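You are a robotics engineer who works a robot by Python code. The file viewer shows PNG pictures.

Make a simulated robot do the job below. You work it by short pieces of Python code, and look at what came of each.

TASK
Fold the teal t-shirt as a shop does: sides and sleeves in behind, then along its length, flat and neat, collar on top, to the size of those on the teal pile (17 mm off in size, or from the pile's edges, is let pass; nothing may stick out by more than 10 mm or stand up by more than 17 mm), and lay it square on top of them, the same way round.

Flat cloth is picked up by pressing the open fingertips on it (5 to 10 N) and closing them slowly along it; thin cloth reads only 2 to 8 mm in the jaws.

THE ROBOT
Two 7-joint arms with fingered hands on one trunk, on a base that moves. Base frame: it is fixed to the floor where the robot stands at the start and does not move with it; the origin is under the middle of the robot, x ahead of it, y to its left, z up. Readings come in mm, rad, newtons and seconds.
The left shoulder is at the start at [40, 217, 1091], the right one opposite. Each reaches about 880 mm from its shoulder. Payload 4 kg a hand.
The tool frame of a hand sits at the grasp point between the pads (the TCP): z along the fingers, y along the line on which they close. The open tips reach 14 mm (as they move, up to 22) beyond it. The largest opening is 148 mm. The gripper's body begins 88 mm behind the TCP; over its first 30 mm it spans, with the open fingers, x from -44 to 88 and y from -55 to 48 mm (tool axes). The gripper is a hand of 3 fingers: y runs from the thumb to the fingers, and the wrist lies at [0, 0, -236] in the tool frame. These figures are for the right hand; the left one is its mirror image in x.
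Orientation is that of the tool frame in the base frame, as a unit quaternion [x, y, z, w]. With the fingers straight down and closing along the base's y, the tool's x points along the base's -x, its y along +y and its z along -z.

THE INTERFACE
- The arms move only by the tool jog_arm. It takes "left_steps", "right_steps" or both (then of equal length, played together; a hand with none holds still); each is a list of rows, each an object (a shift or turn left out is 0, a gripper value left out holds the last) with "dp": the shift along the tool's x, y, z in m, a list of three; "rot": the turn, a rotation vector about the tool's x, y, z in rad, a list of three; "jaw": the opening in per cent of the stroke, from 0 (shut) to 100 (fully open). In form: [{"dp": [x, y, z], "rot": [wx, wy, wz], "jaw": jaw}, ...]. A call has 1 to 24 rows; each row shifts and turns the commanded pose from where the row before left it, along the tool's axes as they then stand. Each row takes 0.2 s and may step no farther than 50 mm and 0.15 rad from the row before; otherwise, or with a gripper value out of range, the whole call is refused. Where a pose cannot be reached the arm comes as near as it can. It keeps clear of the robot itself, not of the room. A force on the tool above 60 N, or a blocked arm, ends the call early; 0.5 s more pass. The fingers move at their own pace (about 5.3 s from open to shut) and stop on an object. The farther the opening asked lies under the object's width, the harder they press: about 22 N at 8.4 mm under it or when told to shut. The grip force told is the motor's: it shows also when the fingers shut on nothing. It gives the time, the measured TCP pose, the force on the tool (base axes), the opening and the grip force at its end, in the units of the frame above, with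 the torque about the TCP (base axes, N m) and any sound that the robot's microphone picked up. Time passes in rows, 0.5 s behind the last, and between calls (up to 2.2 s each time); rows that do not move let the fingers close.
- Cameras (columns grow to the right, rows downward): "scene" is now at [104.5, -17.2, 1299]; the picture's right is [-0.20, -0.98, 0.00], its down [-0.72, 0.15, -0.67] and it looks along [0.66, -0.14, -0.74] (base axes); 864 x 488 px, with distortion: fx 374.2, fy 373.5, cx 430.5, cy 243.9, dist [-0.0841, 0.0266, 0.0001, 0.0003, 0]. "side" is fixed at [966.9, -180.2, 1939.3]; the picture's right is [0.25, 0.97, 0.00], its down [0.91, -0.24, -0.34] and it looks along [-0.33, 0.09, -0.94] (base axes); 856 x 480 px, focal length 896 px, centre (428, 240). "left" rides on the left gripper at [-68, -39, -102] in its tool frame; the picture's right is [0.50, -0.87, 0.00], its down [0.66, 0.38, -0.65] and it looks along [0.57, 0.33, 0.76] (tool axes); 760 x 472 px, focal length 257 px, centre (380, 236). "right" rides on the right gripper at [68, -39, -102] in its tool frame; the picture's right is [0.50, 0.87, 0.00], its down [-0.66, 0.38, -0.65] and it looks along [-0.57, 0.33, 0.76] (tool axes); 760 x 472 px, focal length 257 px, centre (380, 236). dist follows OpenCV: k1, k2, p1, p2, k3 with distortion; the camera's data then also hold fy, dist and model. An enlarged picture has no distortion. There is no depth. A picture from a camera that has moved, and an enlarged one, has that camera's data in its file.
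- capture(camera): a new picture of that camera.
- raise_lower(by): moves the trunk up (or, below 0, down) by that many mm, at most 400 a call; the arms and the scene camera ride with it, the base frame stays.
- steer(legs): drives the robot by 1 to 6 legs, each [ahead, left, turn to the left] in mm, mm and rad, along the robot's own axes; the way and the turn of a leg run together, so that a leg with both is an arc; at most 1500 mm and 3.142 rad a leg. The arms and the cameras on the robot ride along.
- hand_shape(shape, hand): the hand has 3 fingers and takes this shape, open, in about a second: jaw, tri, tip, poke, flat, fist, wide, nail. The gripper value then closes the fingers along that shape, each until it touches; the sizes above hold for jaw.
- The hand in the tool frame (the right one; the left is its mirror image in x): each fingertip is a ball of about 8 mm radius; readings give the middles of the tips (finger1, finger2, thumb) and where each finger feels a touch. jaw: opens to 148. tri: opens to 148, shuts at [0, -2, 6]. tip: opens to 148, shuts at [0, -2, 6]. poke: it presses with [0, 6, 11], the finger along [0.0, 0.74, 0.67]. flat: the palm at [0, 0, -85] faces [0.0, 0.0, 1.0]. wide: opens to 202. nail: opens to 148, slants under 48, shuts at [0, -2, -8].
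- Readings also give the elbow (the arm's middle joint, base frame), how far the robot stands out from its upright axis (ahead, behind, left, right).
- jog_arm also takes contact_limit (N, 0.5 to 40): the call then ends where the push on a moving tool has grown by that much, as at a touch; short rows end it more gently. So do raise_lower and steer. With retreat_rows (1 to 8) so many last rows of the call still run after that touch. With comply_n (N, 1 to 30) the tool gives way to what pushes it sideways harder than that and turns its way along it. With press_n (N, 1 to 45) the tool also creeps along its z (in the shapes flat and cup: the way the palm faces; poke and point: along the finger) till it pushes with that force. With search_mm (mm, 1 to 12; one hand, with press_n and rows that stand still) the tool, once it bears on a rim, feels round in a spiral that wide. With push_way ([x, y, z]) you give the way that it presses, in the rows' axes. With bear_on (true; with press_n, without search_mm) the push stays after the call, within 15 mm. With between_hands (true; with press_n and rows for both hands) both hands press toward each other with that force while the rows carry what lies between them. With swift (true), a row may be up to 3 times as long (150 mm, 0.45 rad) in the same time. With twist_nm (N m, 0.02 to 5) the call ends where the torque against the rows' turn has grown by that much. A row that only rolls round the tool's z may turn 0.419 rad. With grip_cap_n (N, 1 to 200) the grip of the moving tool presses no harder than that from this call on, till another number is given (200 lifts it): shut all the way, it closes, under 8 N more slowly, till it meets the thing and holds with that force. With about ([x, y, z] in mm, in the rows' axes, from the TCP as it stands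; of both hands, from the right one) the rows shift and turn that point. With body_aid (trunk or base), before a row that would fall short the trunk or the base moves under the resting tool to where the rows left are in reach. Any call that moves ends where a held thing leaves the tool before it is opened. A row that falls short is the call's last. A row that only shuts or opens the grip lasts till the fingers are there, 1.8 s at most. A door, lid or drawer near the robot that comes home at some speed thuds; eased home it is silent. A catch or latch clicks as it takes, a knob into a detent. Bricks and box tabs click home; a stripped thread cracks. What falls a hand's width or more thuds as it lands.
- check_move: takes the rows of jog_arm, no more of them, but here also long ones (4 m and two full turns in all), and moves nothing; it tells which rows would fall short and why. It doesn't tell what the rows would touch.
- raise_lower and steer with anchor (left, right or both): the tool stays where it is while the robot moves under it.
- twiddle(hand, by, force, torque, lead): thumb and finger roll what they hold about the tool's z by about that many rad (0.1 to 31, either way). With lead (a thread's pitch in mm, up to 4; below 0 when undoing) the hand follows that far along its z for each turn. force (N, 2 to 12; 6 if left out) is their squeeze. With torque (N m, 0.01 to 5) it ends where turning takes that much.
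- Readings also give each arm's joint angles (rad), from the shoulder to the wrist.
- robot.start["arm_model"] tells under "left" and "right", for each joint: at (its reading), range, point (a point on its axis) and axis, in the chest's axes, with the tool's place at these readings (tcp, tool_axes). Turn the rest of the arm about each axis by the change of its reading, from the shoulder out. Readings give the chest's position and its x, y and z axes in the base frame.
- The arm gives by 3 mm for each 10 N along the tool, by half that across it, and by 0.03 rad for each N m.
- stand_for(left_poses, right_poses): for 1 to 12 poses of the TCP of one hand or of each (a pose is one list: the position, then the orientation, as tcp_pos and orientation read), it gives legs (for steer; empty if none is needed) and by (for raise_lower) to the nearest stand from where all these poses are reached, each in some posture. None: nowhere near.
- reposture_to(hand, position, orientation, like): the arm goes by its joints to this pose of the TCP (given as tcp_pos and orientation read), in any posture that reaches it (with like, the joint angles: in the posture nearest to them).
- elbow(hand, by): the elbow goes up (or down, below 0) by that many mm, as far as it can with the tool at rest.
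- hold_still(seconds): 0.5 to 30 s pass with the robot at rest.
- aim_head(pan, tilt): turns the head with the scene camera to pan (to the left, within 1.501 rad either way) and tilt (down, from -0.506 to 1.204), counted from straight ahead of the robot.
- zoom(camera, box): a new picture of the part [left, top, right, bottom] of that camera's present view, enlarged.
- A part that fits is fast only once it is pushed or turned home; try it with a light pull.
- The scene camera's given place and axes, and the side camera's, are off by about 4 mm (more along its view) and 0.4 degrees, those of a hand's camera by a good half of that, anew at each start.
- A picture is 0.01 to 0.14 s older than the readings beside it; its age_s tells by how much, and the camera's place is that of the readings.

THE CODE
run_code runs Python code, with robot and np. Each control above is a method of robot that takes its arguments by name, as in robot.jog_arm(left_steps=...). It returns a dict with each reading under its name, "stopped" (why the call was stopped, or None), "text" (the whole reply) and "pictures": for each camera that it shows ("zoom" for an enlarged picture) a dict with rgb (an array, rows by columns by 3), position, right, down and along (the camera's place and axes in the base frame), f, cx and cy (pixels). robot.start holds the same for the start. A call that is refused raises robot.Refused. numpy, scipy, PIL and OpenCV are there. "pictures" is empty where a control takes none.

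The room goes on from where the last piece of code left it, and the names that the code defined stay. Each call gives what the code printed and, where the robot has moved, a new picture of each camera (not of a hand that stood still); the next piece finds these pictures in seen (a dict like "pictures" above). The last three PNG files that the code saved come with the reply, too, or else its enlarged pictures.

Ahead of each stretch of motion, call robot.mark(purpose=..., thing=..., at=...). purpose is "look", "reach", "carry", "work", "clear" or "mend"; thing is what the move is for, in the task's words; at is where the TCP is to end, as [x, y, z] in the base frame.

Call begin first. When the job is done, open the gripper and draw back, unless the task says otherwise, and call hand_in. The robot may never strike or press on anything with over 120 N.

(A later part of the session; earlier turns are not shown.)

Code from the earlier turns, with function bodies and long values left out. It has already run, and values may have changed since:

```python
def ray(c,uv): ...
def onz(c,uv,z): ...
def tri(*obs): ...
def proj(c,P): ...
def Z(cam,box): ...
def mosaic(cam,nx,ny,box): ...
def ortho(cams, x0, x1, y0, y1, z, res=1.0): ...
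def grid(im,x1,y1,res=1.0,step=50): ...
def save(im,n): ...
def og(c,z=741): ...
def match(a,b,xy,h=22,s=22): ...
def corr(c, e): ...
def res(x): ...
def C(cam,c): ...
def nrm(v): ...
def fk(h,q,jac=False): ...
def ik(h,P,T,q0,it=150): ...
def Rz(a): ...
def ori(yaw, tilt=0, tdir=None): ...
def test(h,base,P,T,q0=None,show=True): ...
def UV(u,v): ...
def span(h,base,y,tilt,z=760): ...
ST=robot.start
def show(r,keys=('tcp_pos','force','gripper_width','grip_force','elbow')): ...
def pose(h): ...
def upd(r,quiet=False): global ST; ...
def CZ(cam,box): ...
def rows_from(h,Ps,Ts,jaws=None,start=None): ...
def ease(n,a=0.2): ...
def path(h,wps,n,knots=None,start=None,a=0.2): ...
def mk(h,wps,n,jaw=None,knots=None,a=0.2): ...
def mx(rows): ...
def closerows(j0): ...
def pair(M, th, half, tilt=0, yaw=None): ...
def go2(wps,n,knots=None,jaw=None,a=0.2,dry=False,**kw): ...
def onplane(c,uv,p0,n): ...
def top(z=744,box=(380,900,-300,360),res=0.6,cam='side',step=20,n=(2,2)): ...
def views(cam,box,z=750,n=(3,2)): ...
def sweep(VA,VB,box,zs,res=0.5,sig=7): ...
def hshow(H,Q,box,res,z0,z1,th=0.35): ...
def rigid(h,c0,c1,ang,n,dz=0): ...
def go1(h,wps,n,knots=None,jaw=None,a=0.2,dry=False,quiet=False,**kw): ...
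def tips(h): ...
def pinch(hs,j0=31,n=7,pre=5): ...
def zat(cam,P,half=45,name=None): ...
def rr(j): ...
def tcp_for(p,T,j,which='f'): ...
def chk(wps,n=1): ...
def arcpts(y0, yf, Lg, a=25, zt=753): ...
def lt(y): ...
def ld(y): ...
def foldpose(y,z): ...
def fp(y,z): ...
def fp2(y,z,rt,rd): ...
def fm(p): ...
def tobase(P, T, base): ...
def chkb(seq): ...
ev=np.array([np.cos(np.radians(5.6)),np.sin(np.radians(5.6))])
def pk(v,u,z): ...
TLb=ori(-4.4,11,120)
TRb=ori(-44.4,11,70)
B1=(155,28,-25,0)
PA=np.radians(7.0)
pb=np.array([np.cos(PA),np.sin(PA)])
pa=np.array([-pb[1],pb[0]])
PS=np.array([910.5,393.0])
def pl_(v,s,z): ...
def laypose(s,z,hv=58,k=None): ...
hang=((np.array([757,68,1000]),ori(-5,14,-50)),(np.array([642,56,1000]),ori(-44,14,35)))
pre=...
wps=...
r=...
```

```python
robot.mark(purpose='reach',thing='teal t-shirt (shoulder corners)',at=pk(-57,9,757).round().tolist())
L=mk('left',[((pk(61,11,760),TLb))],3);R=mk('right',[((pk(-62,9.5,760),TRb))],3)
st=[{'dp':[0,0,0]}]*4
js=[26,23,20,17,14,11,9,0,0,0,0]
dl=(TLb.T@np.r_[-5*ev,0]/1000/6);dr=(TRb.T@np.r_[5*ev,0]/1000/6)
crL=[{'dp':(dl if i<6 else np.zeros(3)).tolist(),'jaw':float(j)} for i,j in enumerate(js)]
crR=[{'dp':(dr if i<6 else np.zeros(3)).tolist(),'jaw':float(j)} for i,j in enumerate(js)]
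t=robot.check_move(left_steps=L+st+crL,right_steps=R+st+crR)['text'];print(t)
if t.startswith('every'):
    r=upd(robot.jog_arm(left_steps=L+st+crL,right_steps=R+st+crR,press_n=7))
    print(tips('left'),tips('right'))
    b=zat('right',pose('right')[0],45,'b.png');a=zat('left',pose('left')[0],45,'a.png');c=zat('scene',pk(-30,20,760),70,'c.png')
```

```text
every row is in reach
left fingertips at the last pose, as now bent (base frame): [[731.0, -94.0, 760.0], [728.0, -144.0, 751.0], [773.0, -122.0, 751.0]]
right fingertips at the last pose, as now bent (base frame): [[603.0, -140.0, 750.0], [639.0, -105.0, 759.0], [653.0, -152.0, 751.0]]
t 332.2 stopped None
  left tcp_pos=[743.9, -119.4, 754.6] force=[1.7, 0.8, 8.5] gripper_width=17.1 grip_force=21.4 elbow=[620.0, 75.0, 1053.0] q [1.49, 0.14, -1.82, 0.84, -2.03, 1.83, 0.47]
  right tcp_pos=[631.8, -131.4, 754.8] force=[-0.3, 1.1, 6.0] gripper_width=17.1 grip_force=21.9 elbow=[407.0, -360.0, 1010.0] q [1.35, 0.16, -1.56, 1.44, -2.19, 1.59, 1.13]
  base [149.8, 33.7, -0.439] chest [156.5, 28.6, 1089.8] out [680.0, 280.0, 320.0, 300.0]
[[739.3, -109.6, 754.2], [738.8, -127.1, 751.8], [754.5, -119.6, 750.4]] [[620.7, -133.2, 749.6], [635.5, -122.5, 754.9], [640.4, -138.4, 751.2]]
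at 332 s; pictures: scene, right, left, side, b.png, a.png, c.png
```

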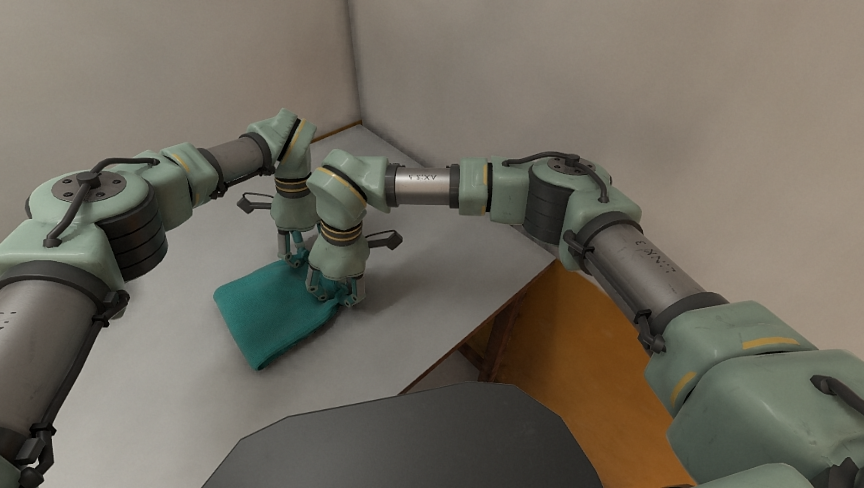

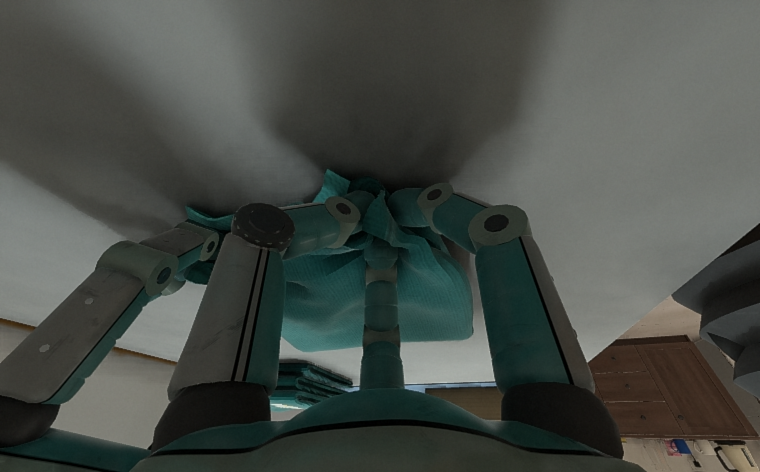

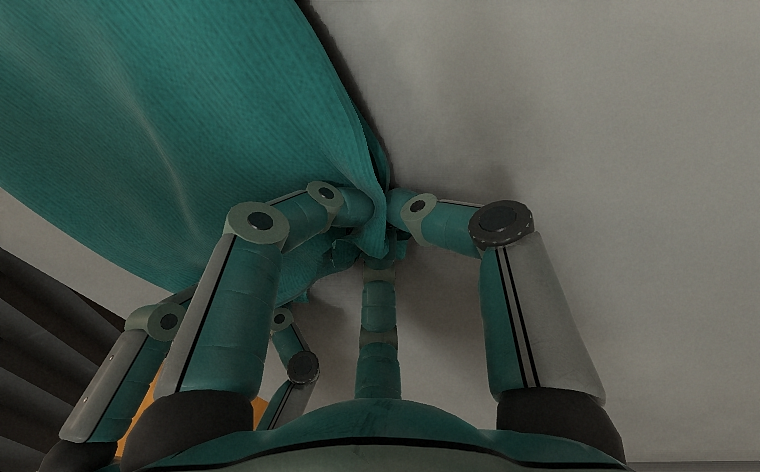

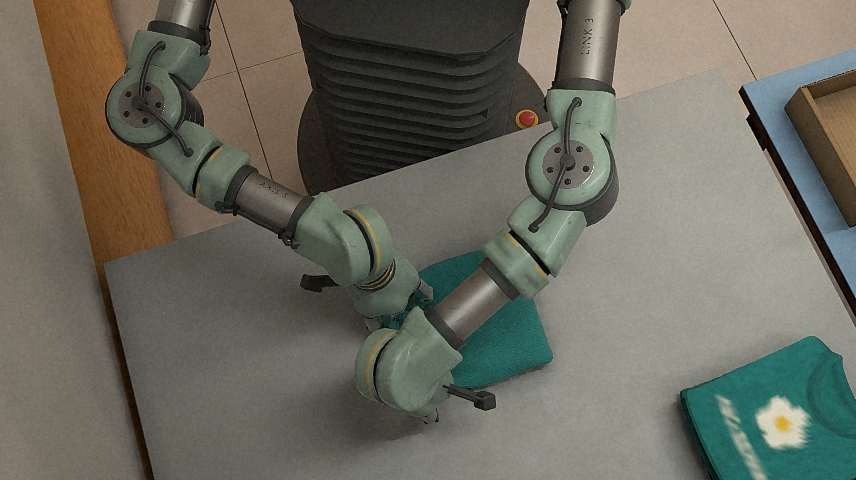

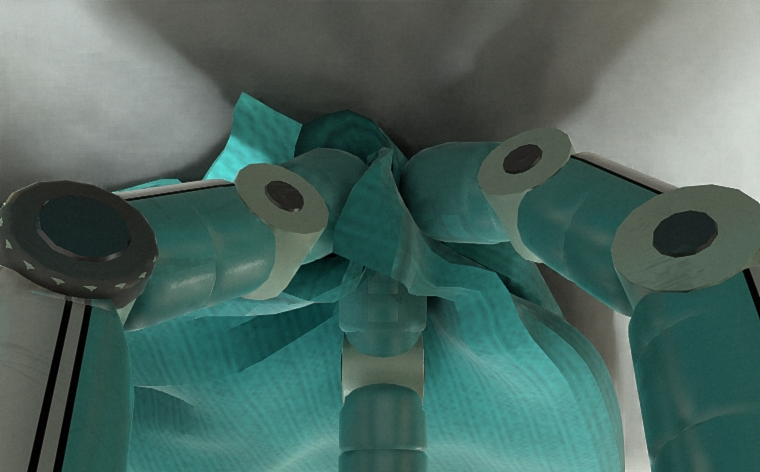

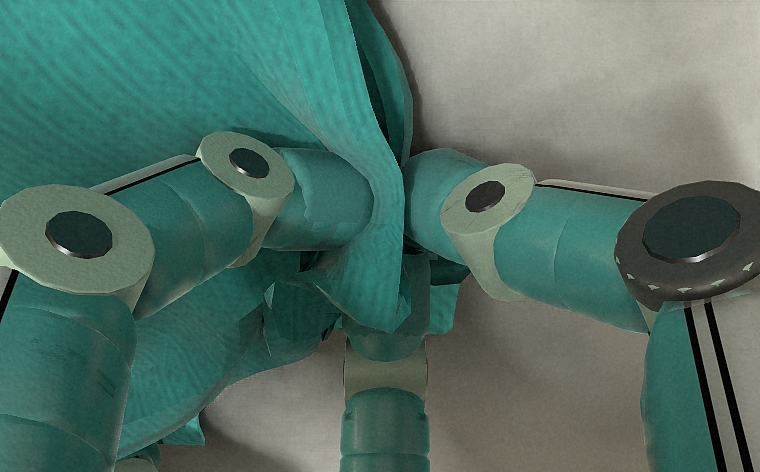

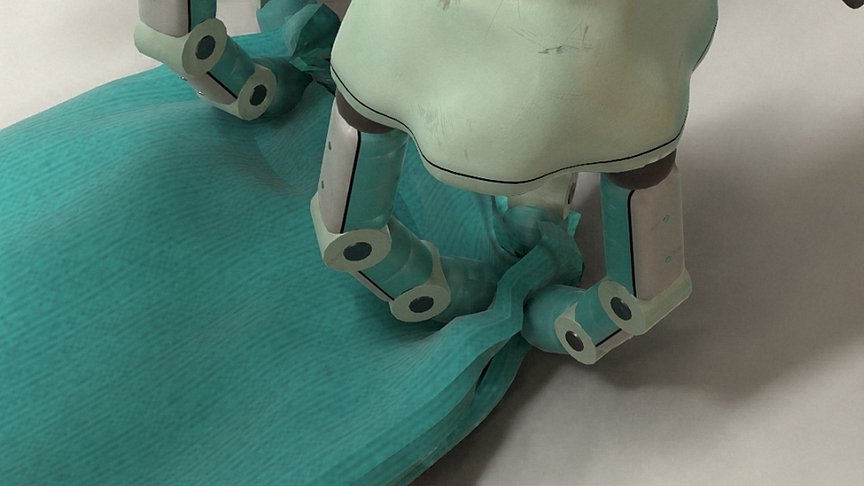

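```python
robot.mark(purpose='carry',thing='teal t-shirt',at=pk(-57,22,800).round().tolist())
r=go2([((pk(56,13,775),TLb),(pk(-57,12,775),TRb)),((pk(56,24,802),ori(-5,8,120)),(pk(-57,23,802),ori(-44,11,62)))],8,jaw=0)
if r:
    b=zat('right',pose('right')[0]+[0,0,-15],55,'b.png');a=zat('left',pose('left')[0]+[0,0,-15],55,'a.png');c=zat('scene',pk(-30,30,775),70,'c.png')
```

```text
t 335.0 stopped None
  left tcp_pos=[742.2, -108.1, 798.3] force=[0.6, 0.5, -0.2] gripper_width=12.7 grip_force=9.9 elbow=[635.0, 113.0, 1084.0] q [1.57, 0.26, -1.78, 1.05, -2.02, 1.84, 0.56]
  right tcp_pos=[631.1, -119.9, 798.1] force=[0.8, -0.7, -2.0] gripper_width=12.7 grip_force=9.5 elbow=[413.0, -359.0, 1039.0] q [1.43, 0.15, -1.54, 1.51, -2.18, 1.66, 1.19]
  base [149.8, 33.7, -0.439] chest [158.2, 28.3, 1089.7] out [670.0, 280.0, 360.0, 300.0]
at 335 s; pictures: scene, right, left, side, b.png, a.png, c.png
```

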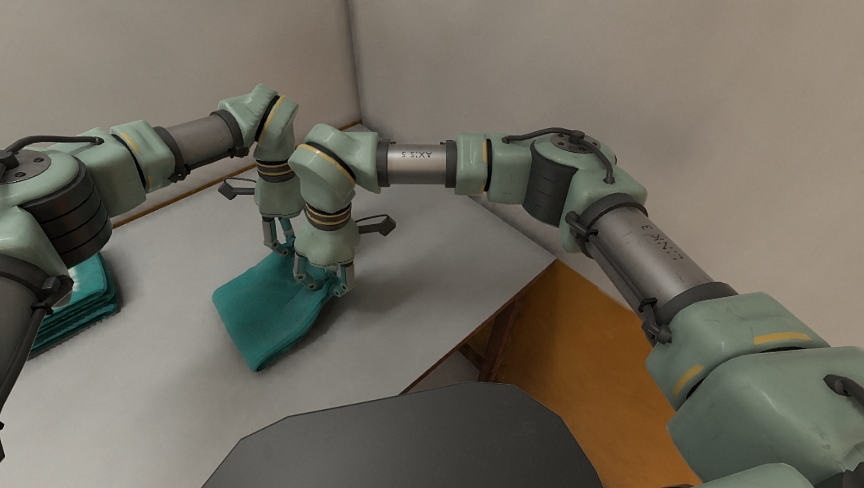

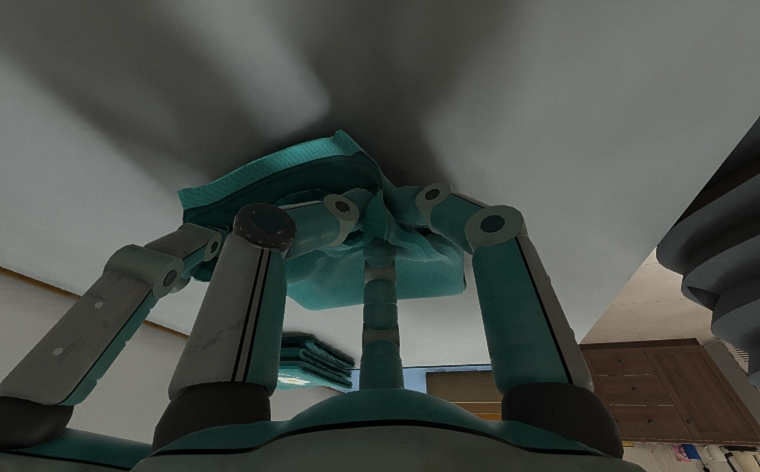

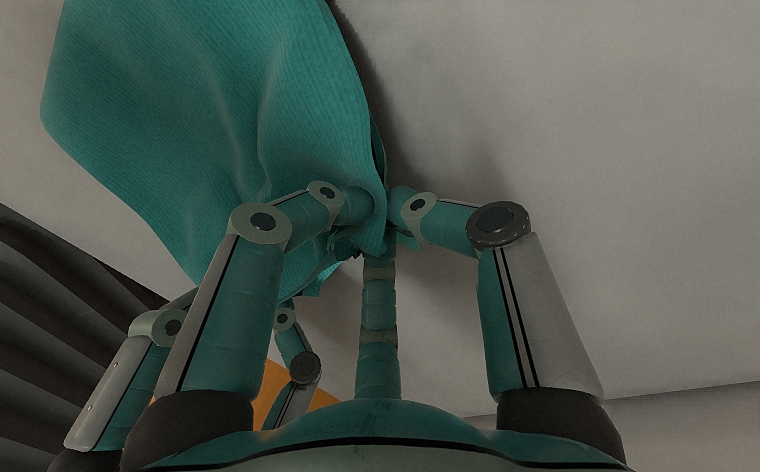

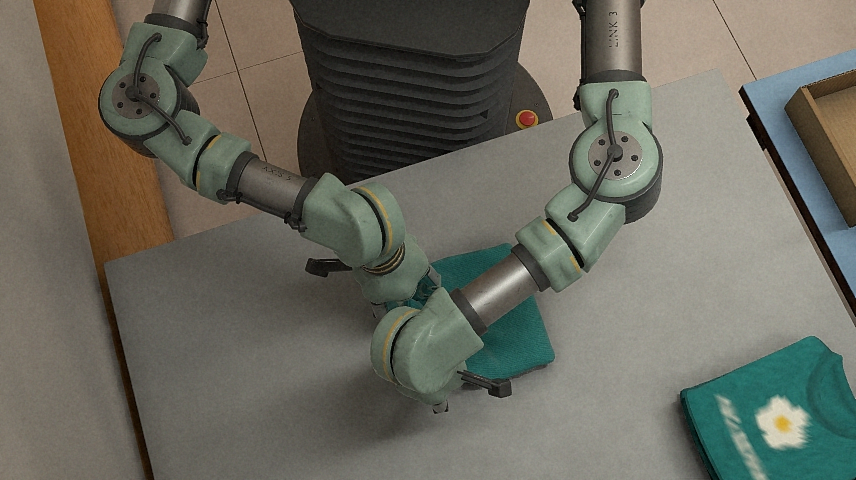

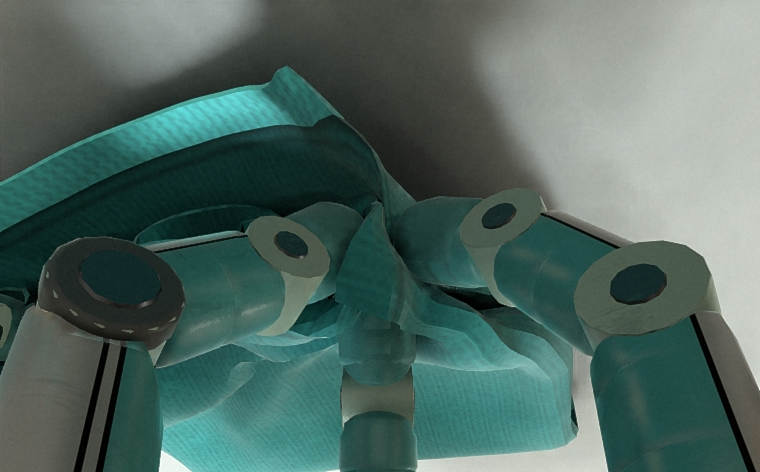

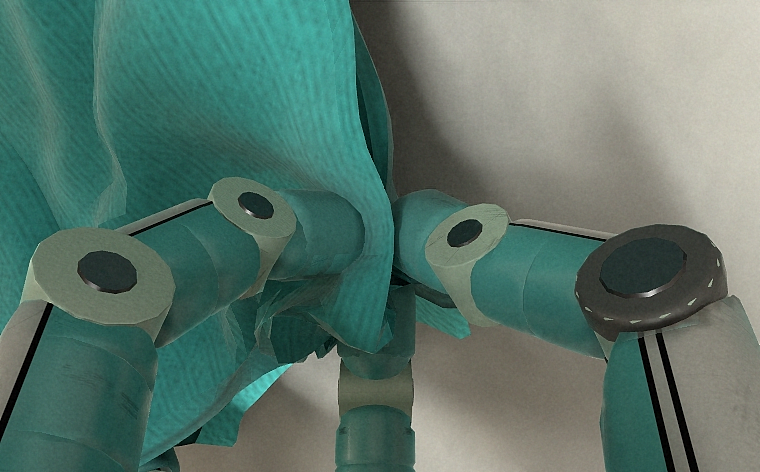

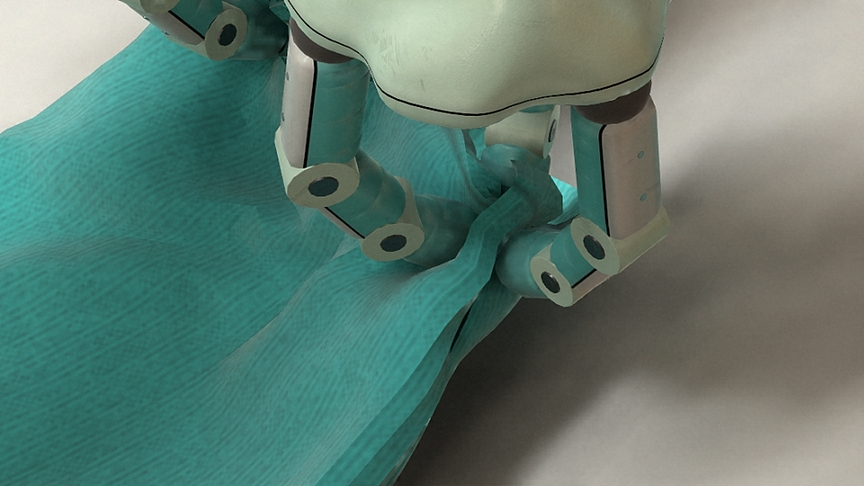

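```python
robot.mark(purpose='carry',thing='teal t-shirt',at=pk(-57,185,985).round().tolist())
def hp(u,z,k):
    return ((pk(56,u,z),ori(-5,2+12*k,-55)),(pk(-57,u,z),ori(-44,11+3*k,60-25*k)))
wps=[hp(58,845,0),hp(110,897,0.35),hp(160,938,0.7),hp(183,965,0.9),hp(186,985,1)]
r=go2(wps,18,jaw=0)
if r:
    M=(pose('left')[0]+pose('right')[0])/2
    a=zat('side',M+[0,0,-100],130,'a.png');c=zat('scene',M+[0,0,-110],130,'c.png');b=zat('right',M+[-30,0,-50],110,'b.png')
```

```text
t 340.2 stopped None
  left tcp_pos=[726.5, 53.5, 984.7] force=[-0.3, -0.2, 0.1] gripper_width=12.7 grip_force=10.2 elbow=[607.0, 361.0, 1162.0] q [1.88, 0.94, -1.58, 1.86, -2.02, 1.84, 0.7]
  right tcp_pos=[613.7, 42.6, 984.0] force=[0.2, -0.3, -2.1] gripper_width=12.4 grip_force=9.6 elbow=[450.0, -242.0, 1167.0] q [1.77, -0.19, -1.39, 1.48, -2.12, 1.85, 1.43]
  base [149.8, 33.7, -0.439] chest [158.1, 30.5, 1089.7] out [560.0, 280.0, 560.0, 280.0]
at 340 s; pictures: scene, right, left, side, a.png, c.png, b.png
```

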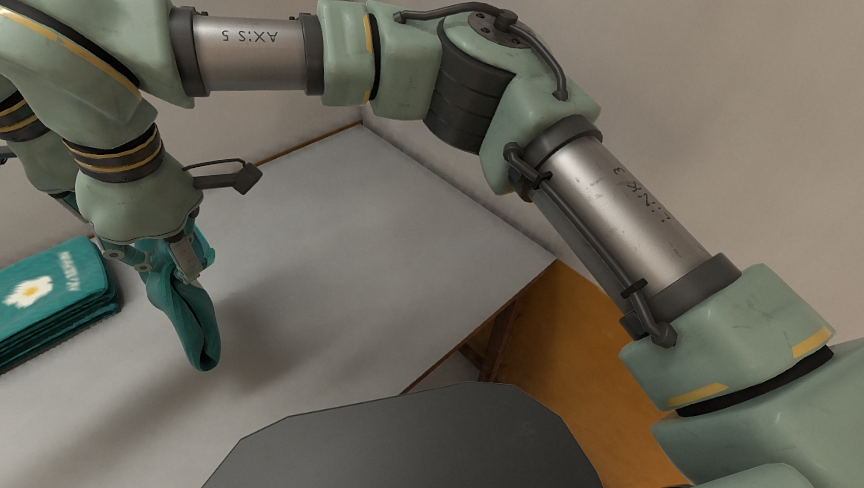

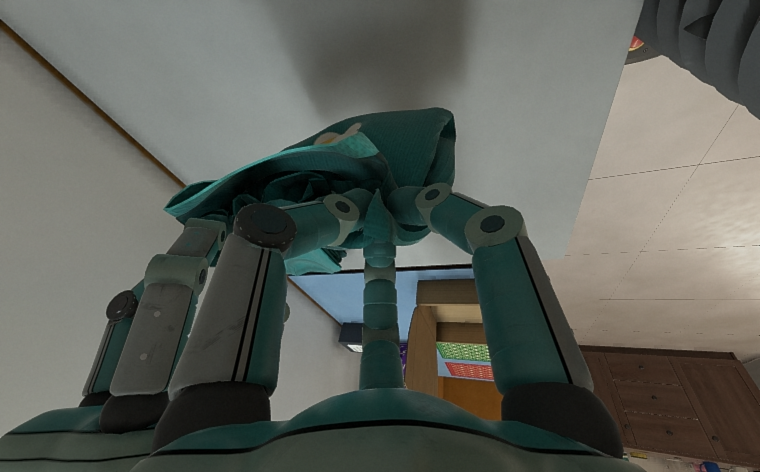

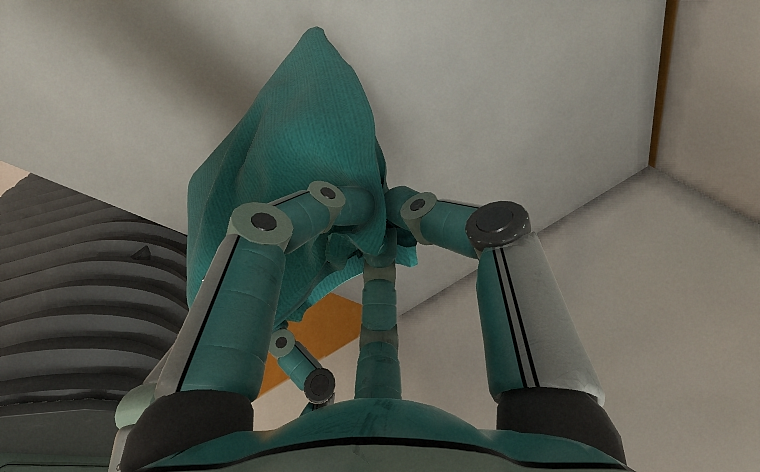

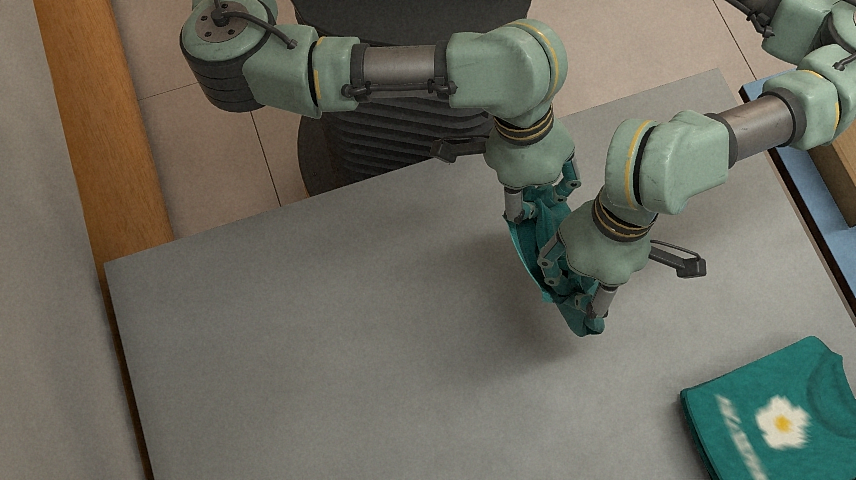

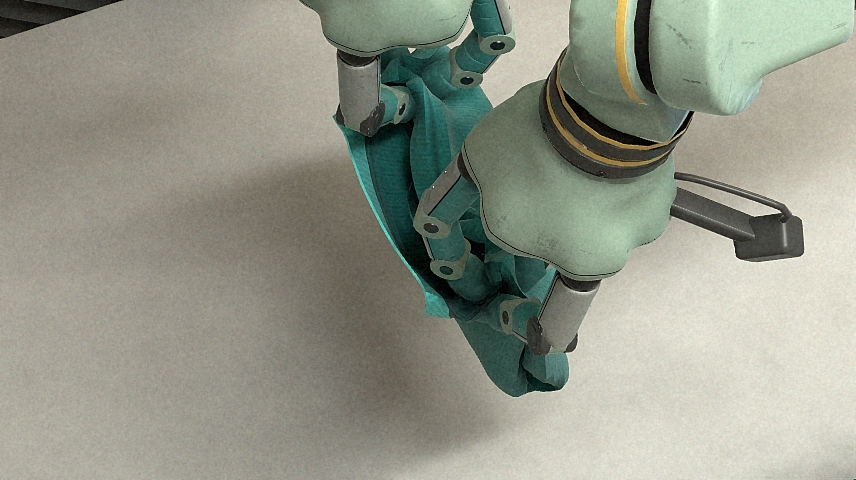

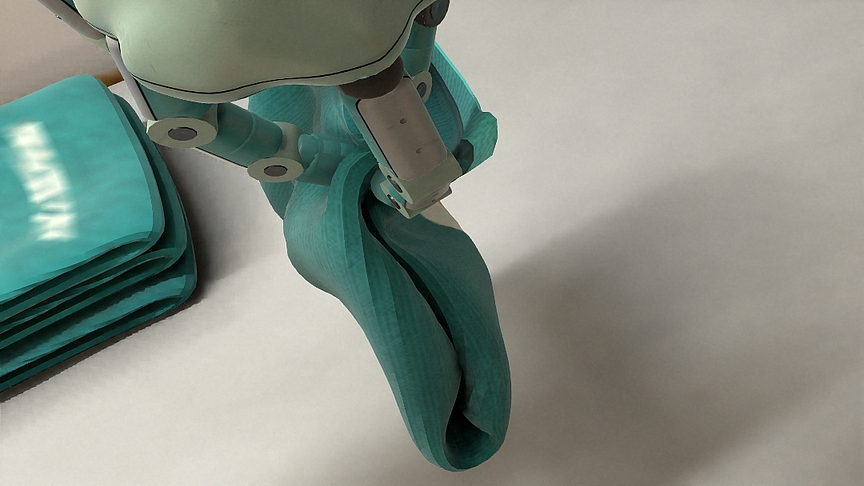

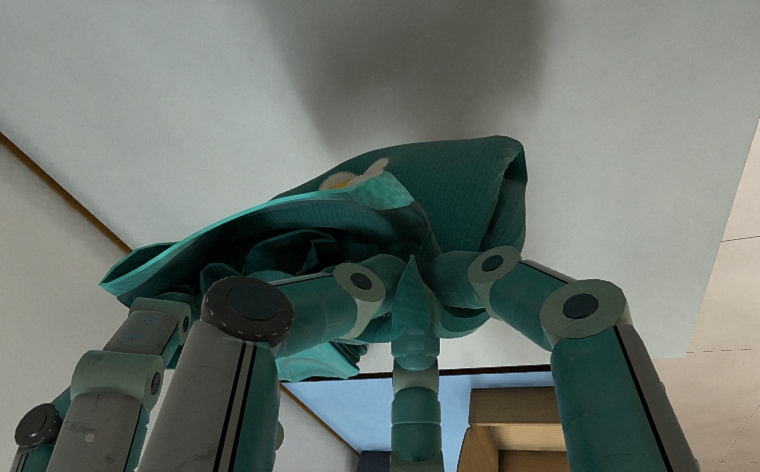

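```python
print(pose('left'), pose('right'))
print(ST.keys())
r=robot.capture(camera='scene'); save(r['pictures']['scene']['rgb'],'sc.png')
r=robot.capture(camera='side'); save(r['pictures']['side']['rgb'],'sd.png')
```

```text
(array([726.5,  53.5, 984.7]), array([[-0.1, -1. ,  0.1],
       [-1. ,  0.1, -0.2],
       [ 0.2, -0.2, -1. ]])) (array([613.7,  42.6, 984. ]), array([[-0.7, -0.7,  0.2],
       [-0.7,  0.7,  0.1],
       [-0.2, -0. , -1. ]]))
dict_keys(['stopped', 'text', 'time_s', 'left_tcp_pos', 'left_orientation', 'left_force', 'left_torque', 'left_gripper_width', 'left_grip_force', 'left_shape', 'left_fingertips', 'left_joint angles', 'left_elbow', 'right_tcp_pos', 'right_orientation', 'right_force', 'right_torque', 'right_gripper_width', 'right_grip_force', 'right_shape', 'right_fingertips', 'right_joint angles', 'right_elbow', "left joints allow a turn about the tool's z of", "right joints allow a turn about the tool's z of", 'trunk travel left (down, up)', 'robot x, y, heading', 'stands out', 'chest position', 'chest axes', 'head pan, tilt', 'pictures'])
at 340 s; pictures: sc.png, sd.png
```

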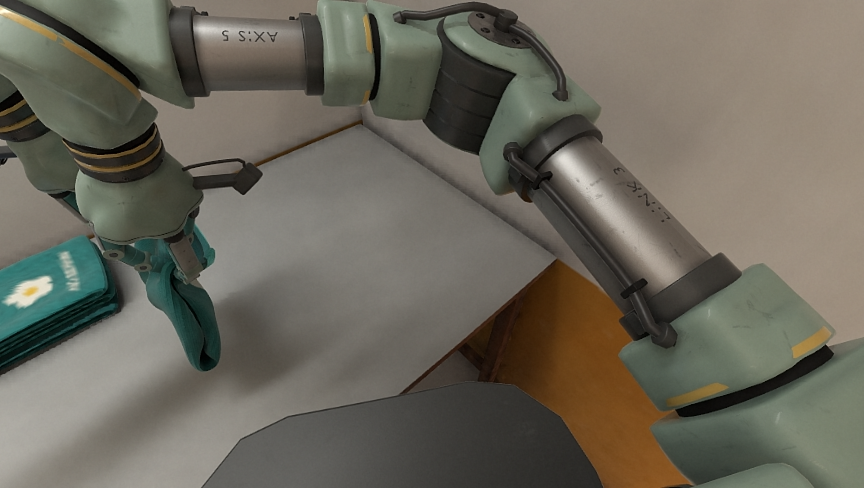

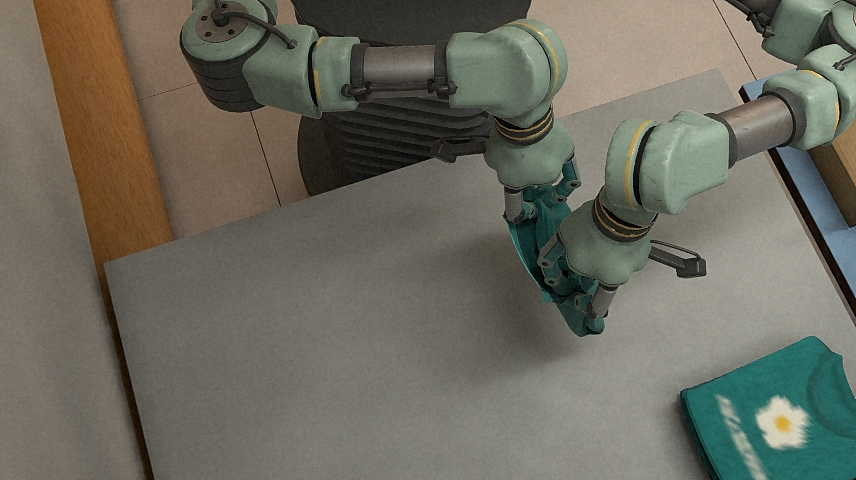

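```python
cs=zat('scene',(650,50,880),170,'a.png')
cd=zat('side',(670,50,880),150,'b.png')
for h in ['left','right']:
    r=robot.capture(camera=h)['pictures'][h]
    globals()['im_'+h]=r
save(np.hstack([im_left['rgb'],im_right['rgb']]),'c.png')
print(tips('left'),tips('right'))
```

```text
[[722.6, 61.5, 978.9], [721.9, 44.3, 981.5], [738.2, 51.7, 981.7]] [[603.9, 40.2, 976.1], [616.9, 52.2, 982.0], [622.2, 35.1, 980.8]]
at 340 s; pictures: a.png, b.png, c.png
```

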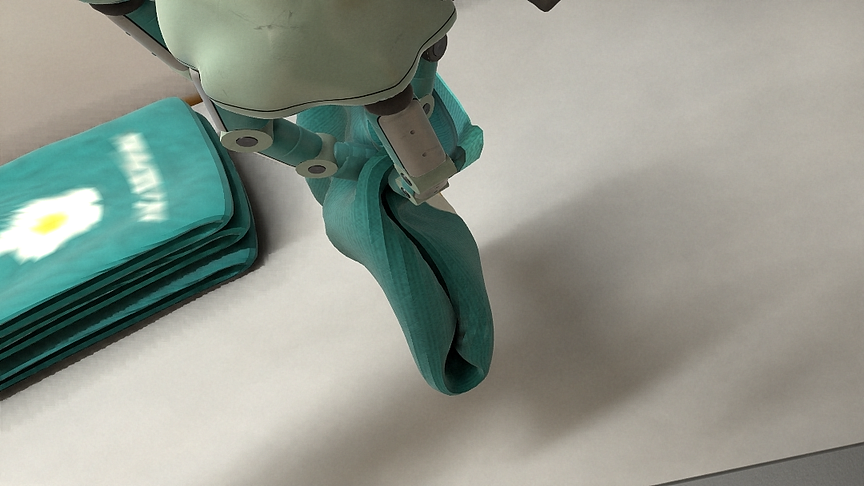

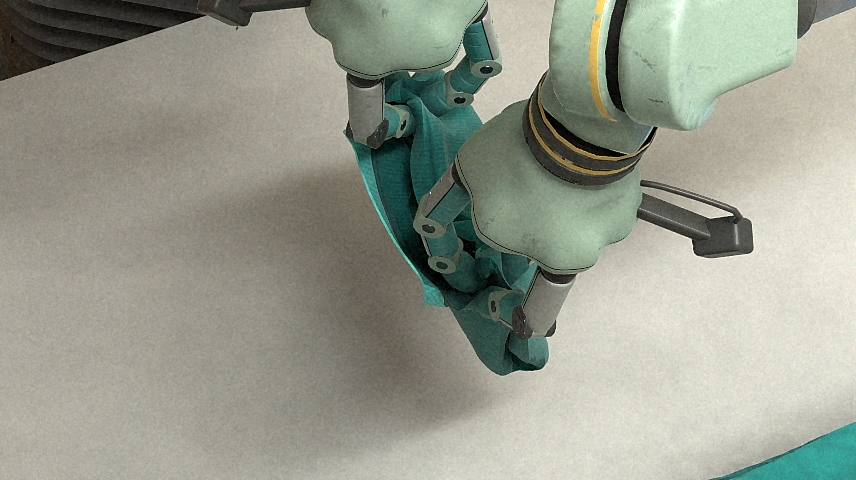

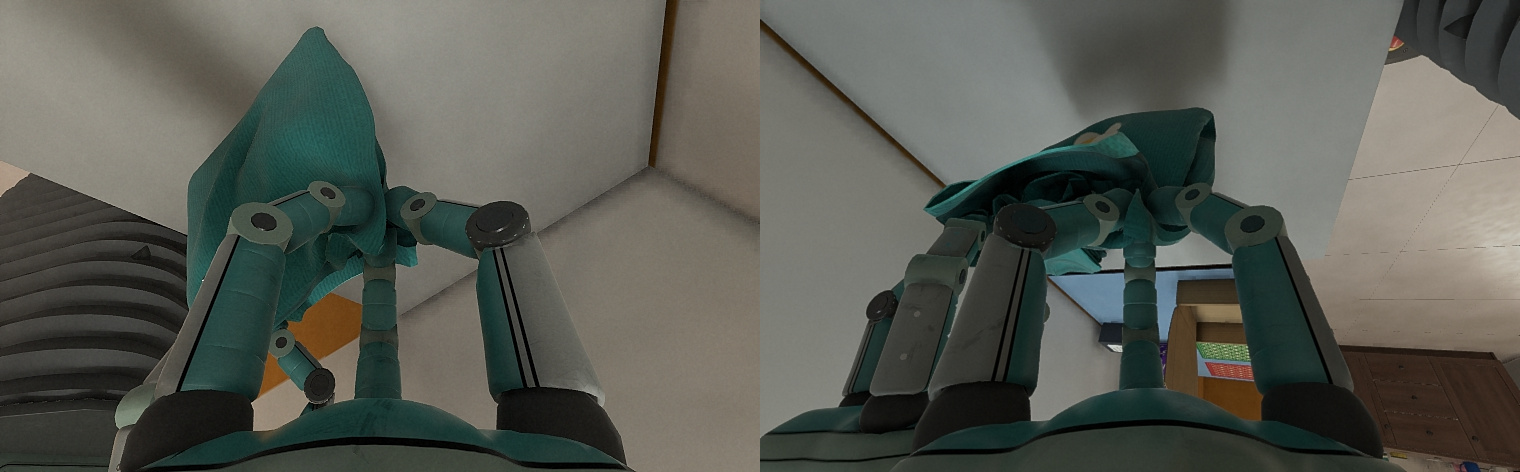

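```python
cl=C('left',im_left);cr=C('right',im_right)
print(tri((cs,(455,392)),(cr,(450,112))))
print(tri((cd,(503,374)),(cl,(314,28))))
print(tri((cd,(540,366)),(cl,(314,28))))
print(ST['text'])
print(PS,pa,pb)
```

```text
(array([582.4,  80.5, 819.1]), [8.1, 8.1])
(array([743.1,  98.3, 760.3]), [4.0, 4.0])
(array([750.2, 107.1, 818.3]), [1.5, 1.5])
time_s: 340.2
left_tcp_pos: [726.5, 53.5, 984.7]
left_orientation: [-0.671, 0.731, -0.121, -0.014]
left_force: [-0.3, -0.2, 0.1]
left_torque: [0.05, -0.01, 0.02]
left_gripper_width: 12.7
left_grip_force: 10.2
left_shape: jaw
left_fingertips: [[-8.5, 5.3, 3.5], [8.9, 4.4, 4.3], [0.1, -11.2, 4.9]]
left_joint angles: [1.876, 0.937, -1.583, 1.859, -2.019, 1.841, 0.705]
left_elbow: [607.0, 361.0, 1162.0]
right_tcp_pos: [613.7, 42.6, 984.0]
right_orientation: [-0.389, 0.913, 0.025, 0.12]
right_force: [0.2, -0.3, -2.1]
right_torque: [0.09, -0.01, 0.03]
right_gripper_width: 12.4
right_grip_force: 9.6
right_shape: jaw
right_fingertips: [[10.1, 5.7, 5.4], [-8.4, 4.5, 3.9], [0.4, -11.2, 3.8]]
right_joint angles: [1.773, -0.188, -1.389, 1.485, -2.124, 1.854, 1.431]
right_elbow: [450.0, -242.0, 1167.0]
left joints allow a turn about the tool's z of: [3.665, -2.793]
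right joints allow a turn about the tool's z of: [1.92, -4.538]
trunk travel left (down, up): [-260.0, 245.0]
robot x, y, heading: [149.8, 33.7, -0.439]
stands out: [560.0, 280.0, 560.0, 280.0]
chest position: [158.1, 30.5, 1089.7]
chest axes: [[0.9042, -0.4271, -0.0045], [0.4271, 0.9042, -0.0022], [0.005, 0.0001, 1.0]]
head pan, tilt: [-0.204, 0.826]
[910.5 393. ] [-0.1  1. ] [1.  0.1]
at 340 s; pictures: none, as the robot has not moved
```

```python
PL,PR=pose('left'),pose('right')
b0=np.array([149.8,33.7,-25.15,0]);B2=np.array([143,225,-10,0.])
seq=[(tuple(b0+(B2-b0)*t),PL,PR) for t in (0.25,0.5,0.75,1.0)]
print(chkb(seq))
lay=[(-225,1000),(-215,975),(-160,935),(-100,885),(-50,848),(-25,832),(-5,832),(10,830)]
seq2=seq+[(tuple(B2),*laypose(s,z,56.5)) for s,z in lay]
print(chkb(seq2))
for s,z in lay: print(s,z,[np.round(p[0]) for p in laypose(s,z,56.5)])
# bottom of hang from the scene ray
o,d=ray(cs,(452,394))
for x in (575,585,595): print(x,o+d*(x-o[0])/d[0])
o,d=ray(cl,(314,28))
for x in (745,755,765): print(x,o+d*(x-o[0])/d[0],o)
o,d=ray(cr,(450,112))
for x in (575,585,595): print(x,o+d*(x-o[0])/d[0],o)
```

```text
every row is in reach
right hand would fall short: row 12 (row 12: joint 2 at its end (1 is at the shoulder); short by 17.0 mm and 0.0 rad; no clear posture reaches the last pose from here; it does with the base 100.0 mm ahead and 0.0 to the left; with body_aid the robot looks for a place from which the rows are in reach)
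-225 1000 [array([ 994.,  177., 1000.]), array([ 882.,  163., 1000.])]
-215 975 [array([993., 186., 975.]), array([881., 173., 975.])]
-160 935 [array([986., 241., 935.]), array([874., 227., 935.])]
-100 885 [array([979., 301., 885.]), array([867., 287., 885.])]
-50 848 [array([973., 350., 848.]), array([861., 336., 848.])]
-25 832 [array([970., 375., 832.]), array([857., 361., 832.])]
-5 832 [array([967., 395., 832.]), array([855., 381., 832.])]
10 830 [array([965., 410., 830.]), array([853., 396., 830.])]
575 [575.   86.  835.9]
585 [585.   89.4 821.9]
595 [595.   92.9 807.8]
745 [745.   94.4 709.6] [ 757.8  135.2 1076.4]
755 [755.  126.2 995.4] [ 757.8  135.2 1076.4]
765 [ 765.   158.  1281.1] [ 757.8  135.2 1076.4]
575 [ 575.   -98.  1170.1] [ 576.4  -48.1 1067. ]
585 [585.  248.9 453.5] [ 576.4  -48.1 1067. ]
595 [ 595.   595.8 -263.2] [ 576.4  -48.1 1067. ]
at 340 s; pictures: scene, side
```

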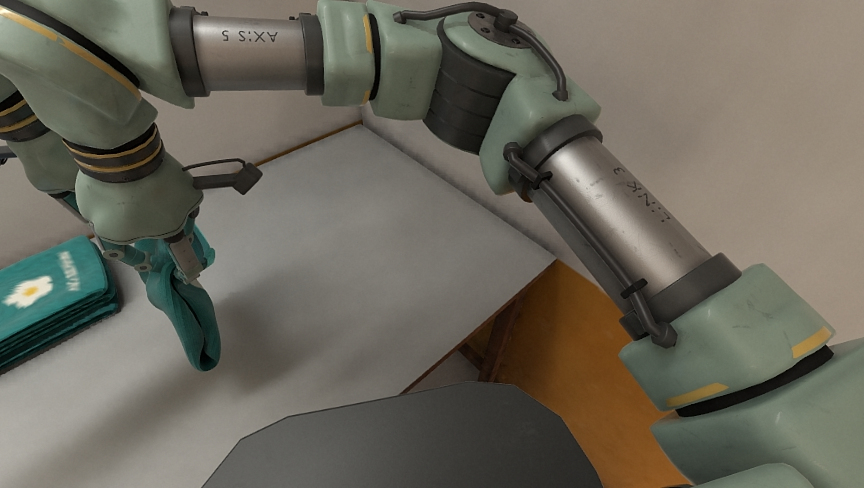

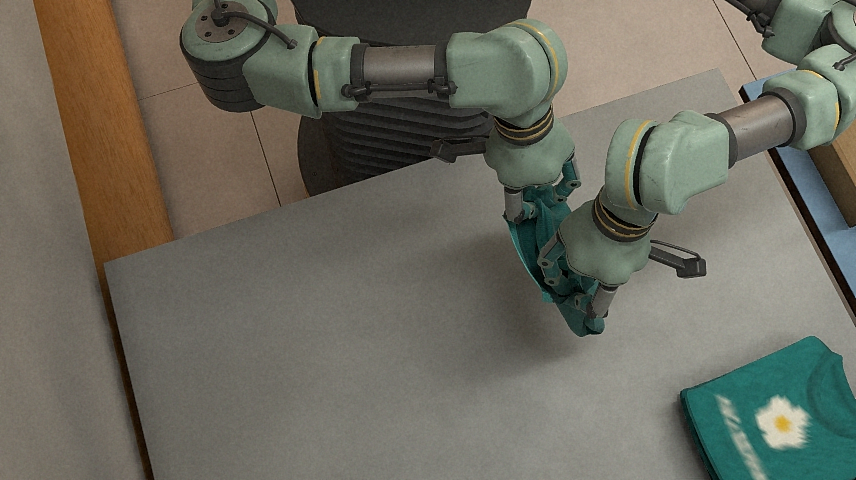

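```python
cx,cy,ch=ST['robot x, y, heading']
tx,ty,th=144,225,np.radians(-10)
turn=th-ch
ch_=np.array([tx-cx,ty-cy,0])
leg=Rz(-np.degrees(ch+turn/2))@ch_*((turn/2)/np.sin(turn/2))
print(leg,turn)
robot.mark(purpose='carry',thing='teal t-shirt',at=[967,395,832])
r=upd(robot.steer(legs=[[float(leg[0]),float(leg[1]),float(turn)]],anchor='both'))
print(ST['robot x, y, heading'],ST['stopped'],ST['chest position'])
```

```text
[-63.5 181.1   0. ] 0.2644670748005671
t 345.1 stopped None
  left tcp_pos=[726.0, 45.7, 985.1] force=[0.2, 0.0, 0.5] gripper_width=12.7 grip_force=10.4 elbow=[574.0, 346.0, 1177.0] q [1.81, 0.04, -1.56, 1.1, -1.98, 1.76, 0.62]
  right tcp_pos=[612.3, 35.5, 984.0] force=[1.0, 1.3, -1.7] gripper_width=12.4 grip_force=9.8 elbow=[424.0, -231.0, 1153.0] q [1.75, 0.58, -1.4, 1.9, -2.09, 1.9, 1.31]
  base [149.6, 218.9, -0.182] chest [153.2, 218.7, 1089.0] out [650.0, 280.0, 280.0, 460.0]
[149.6, 218.9, -0.182] None [153.2, 218.7, 1089.0]
at 345 s; pictures: scene, right, left, side
```

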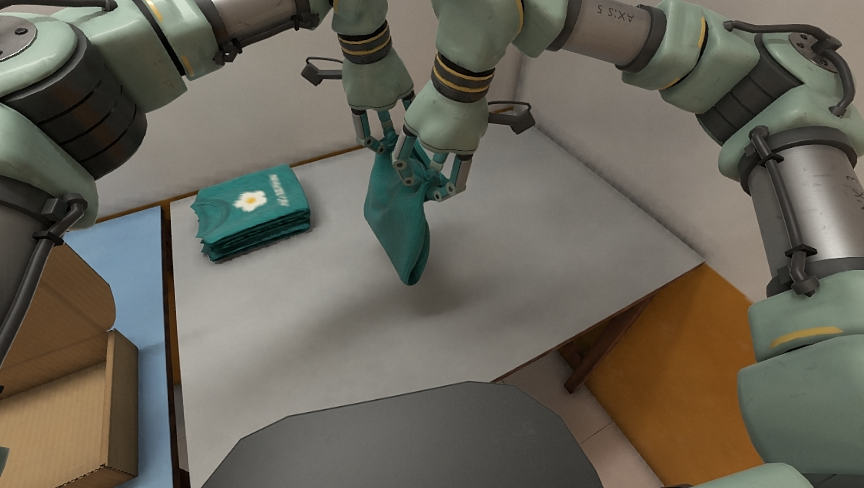

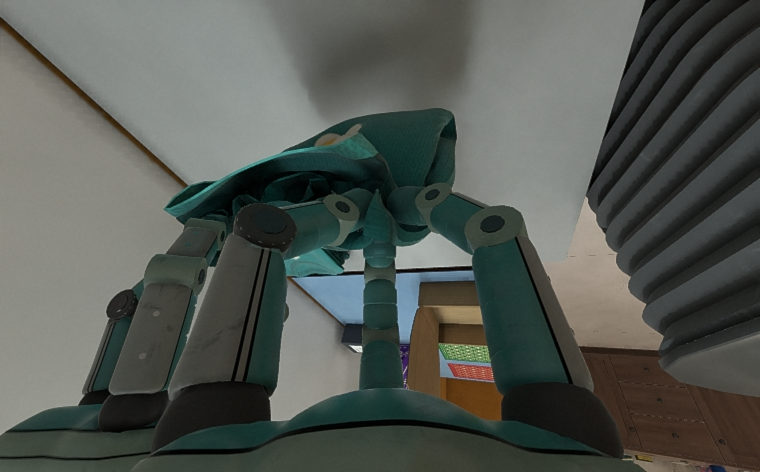

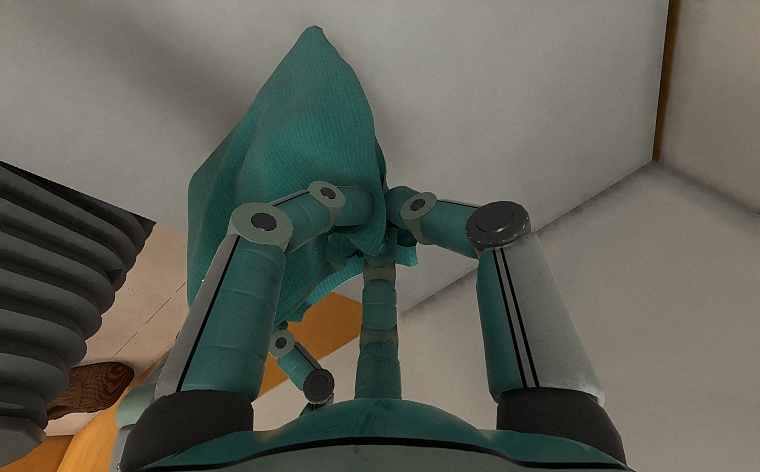

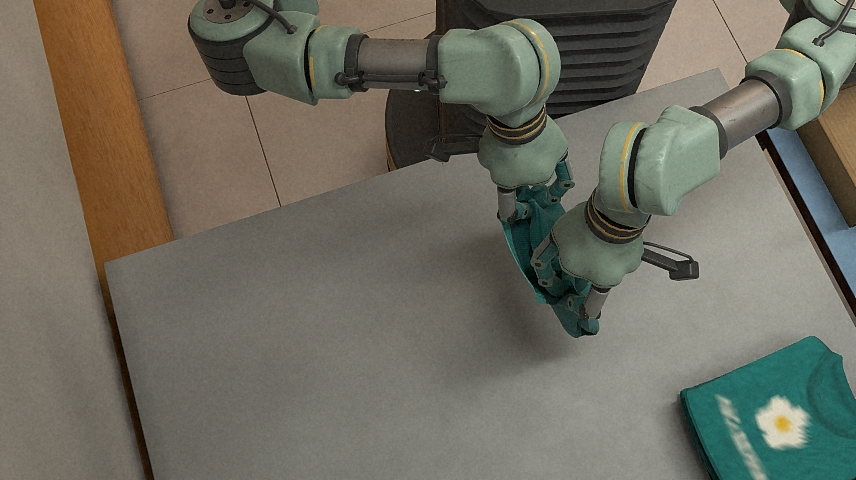

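```python
cs=zat('scene',(650,60,880),150,'a.png')
cp=zat('scene',(920,300,790),130,'b.png')
lay=[(-250,1000),(-215,975),(-160,935),(-100,885),(-50,848),(-25,832),(-10,832),(0,832),(10,832)]
print(chk([laypose(s,z,56.5) for s,z in lay]))
save(top(797,box=(780,1060,150,460),res=0.4,cam='scene'),'c.png')
```

```text
right hand would fall short: row 7, 8, 9 (row 7: joint 2 at its end (1 is at the shoulder); short by 6.0 mm and 0.0 rad; no clear posture reaches the last pose from here; it does with the base 100.0 mm ahead and 0.0 to the left; with body_aid the robot looks for a place from which the rows are in reach)
left fingertips at the last pose, as now bent (base frame): [[968.0, 420.0, 824.0], [960.0, 403.0, 827.0], [976.0, 407.0, 834.0]]
right fingertips at the last pose, as now bent (base frame): [[850.0, 395.0, 820.0], [855.0, 409.0, 833.0], [864.0, 394.0, 834.0]]
at 346 s; pictures: scene, side, a.png, b.png, c.png
```

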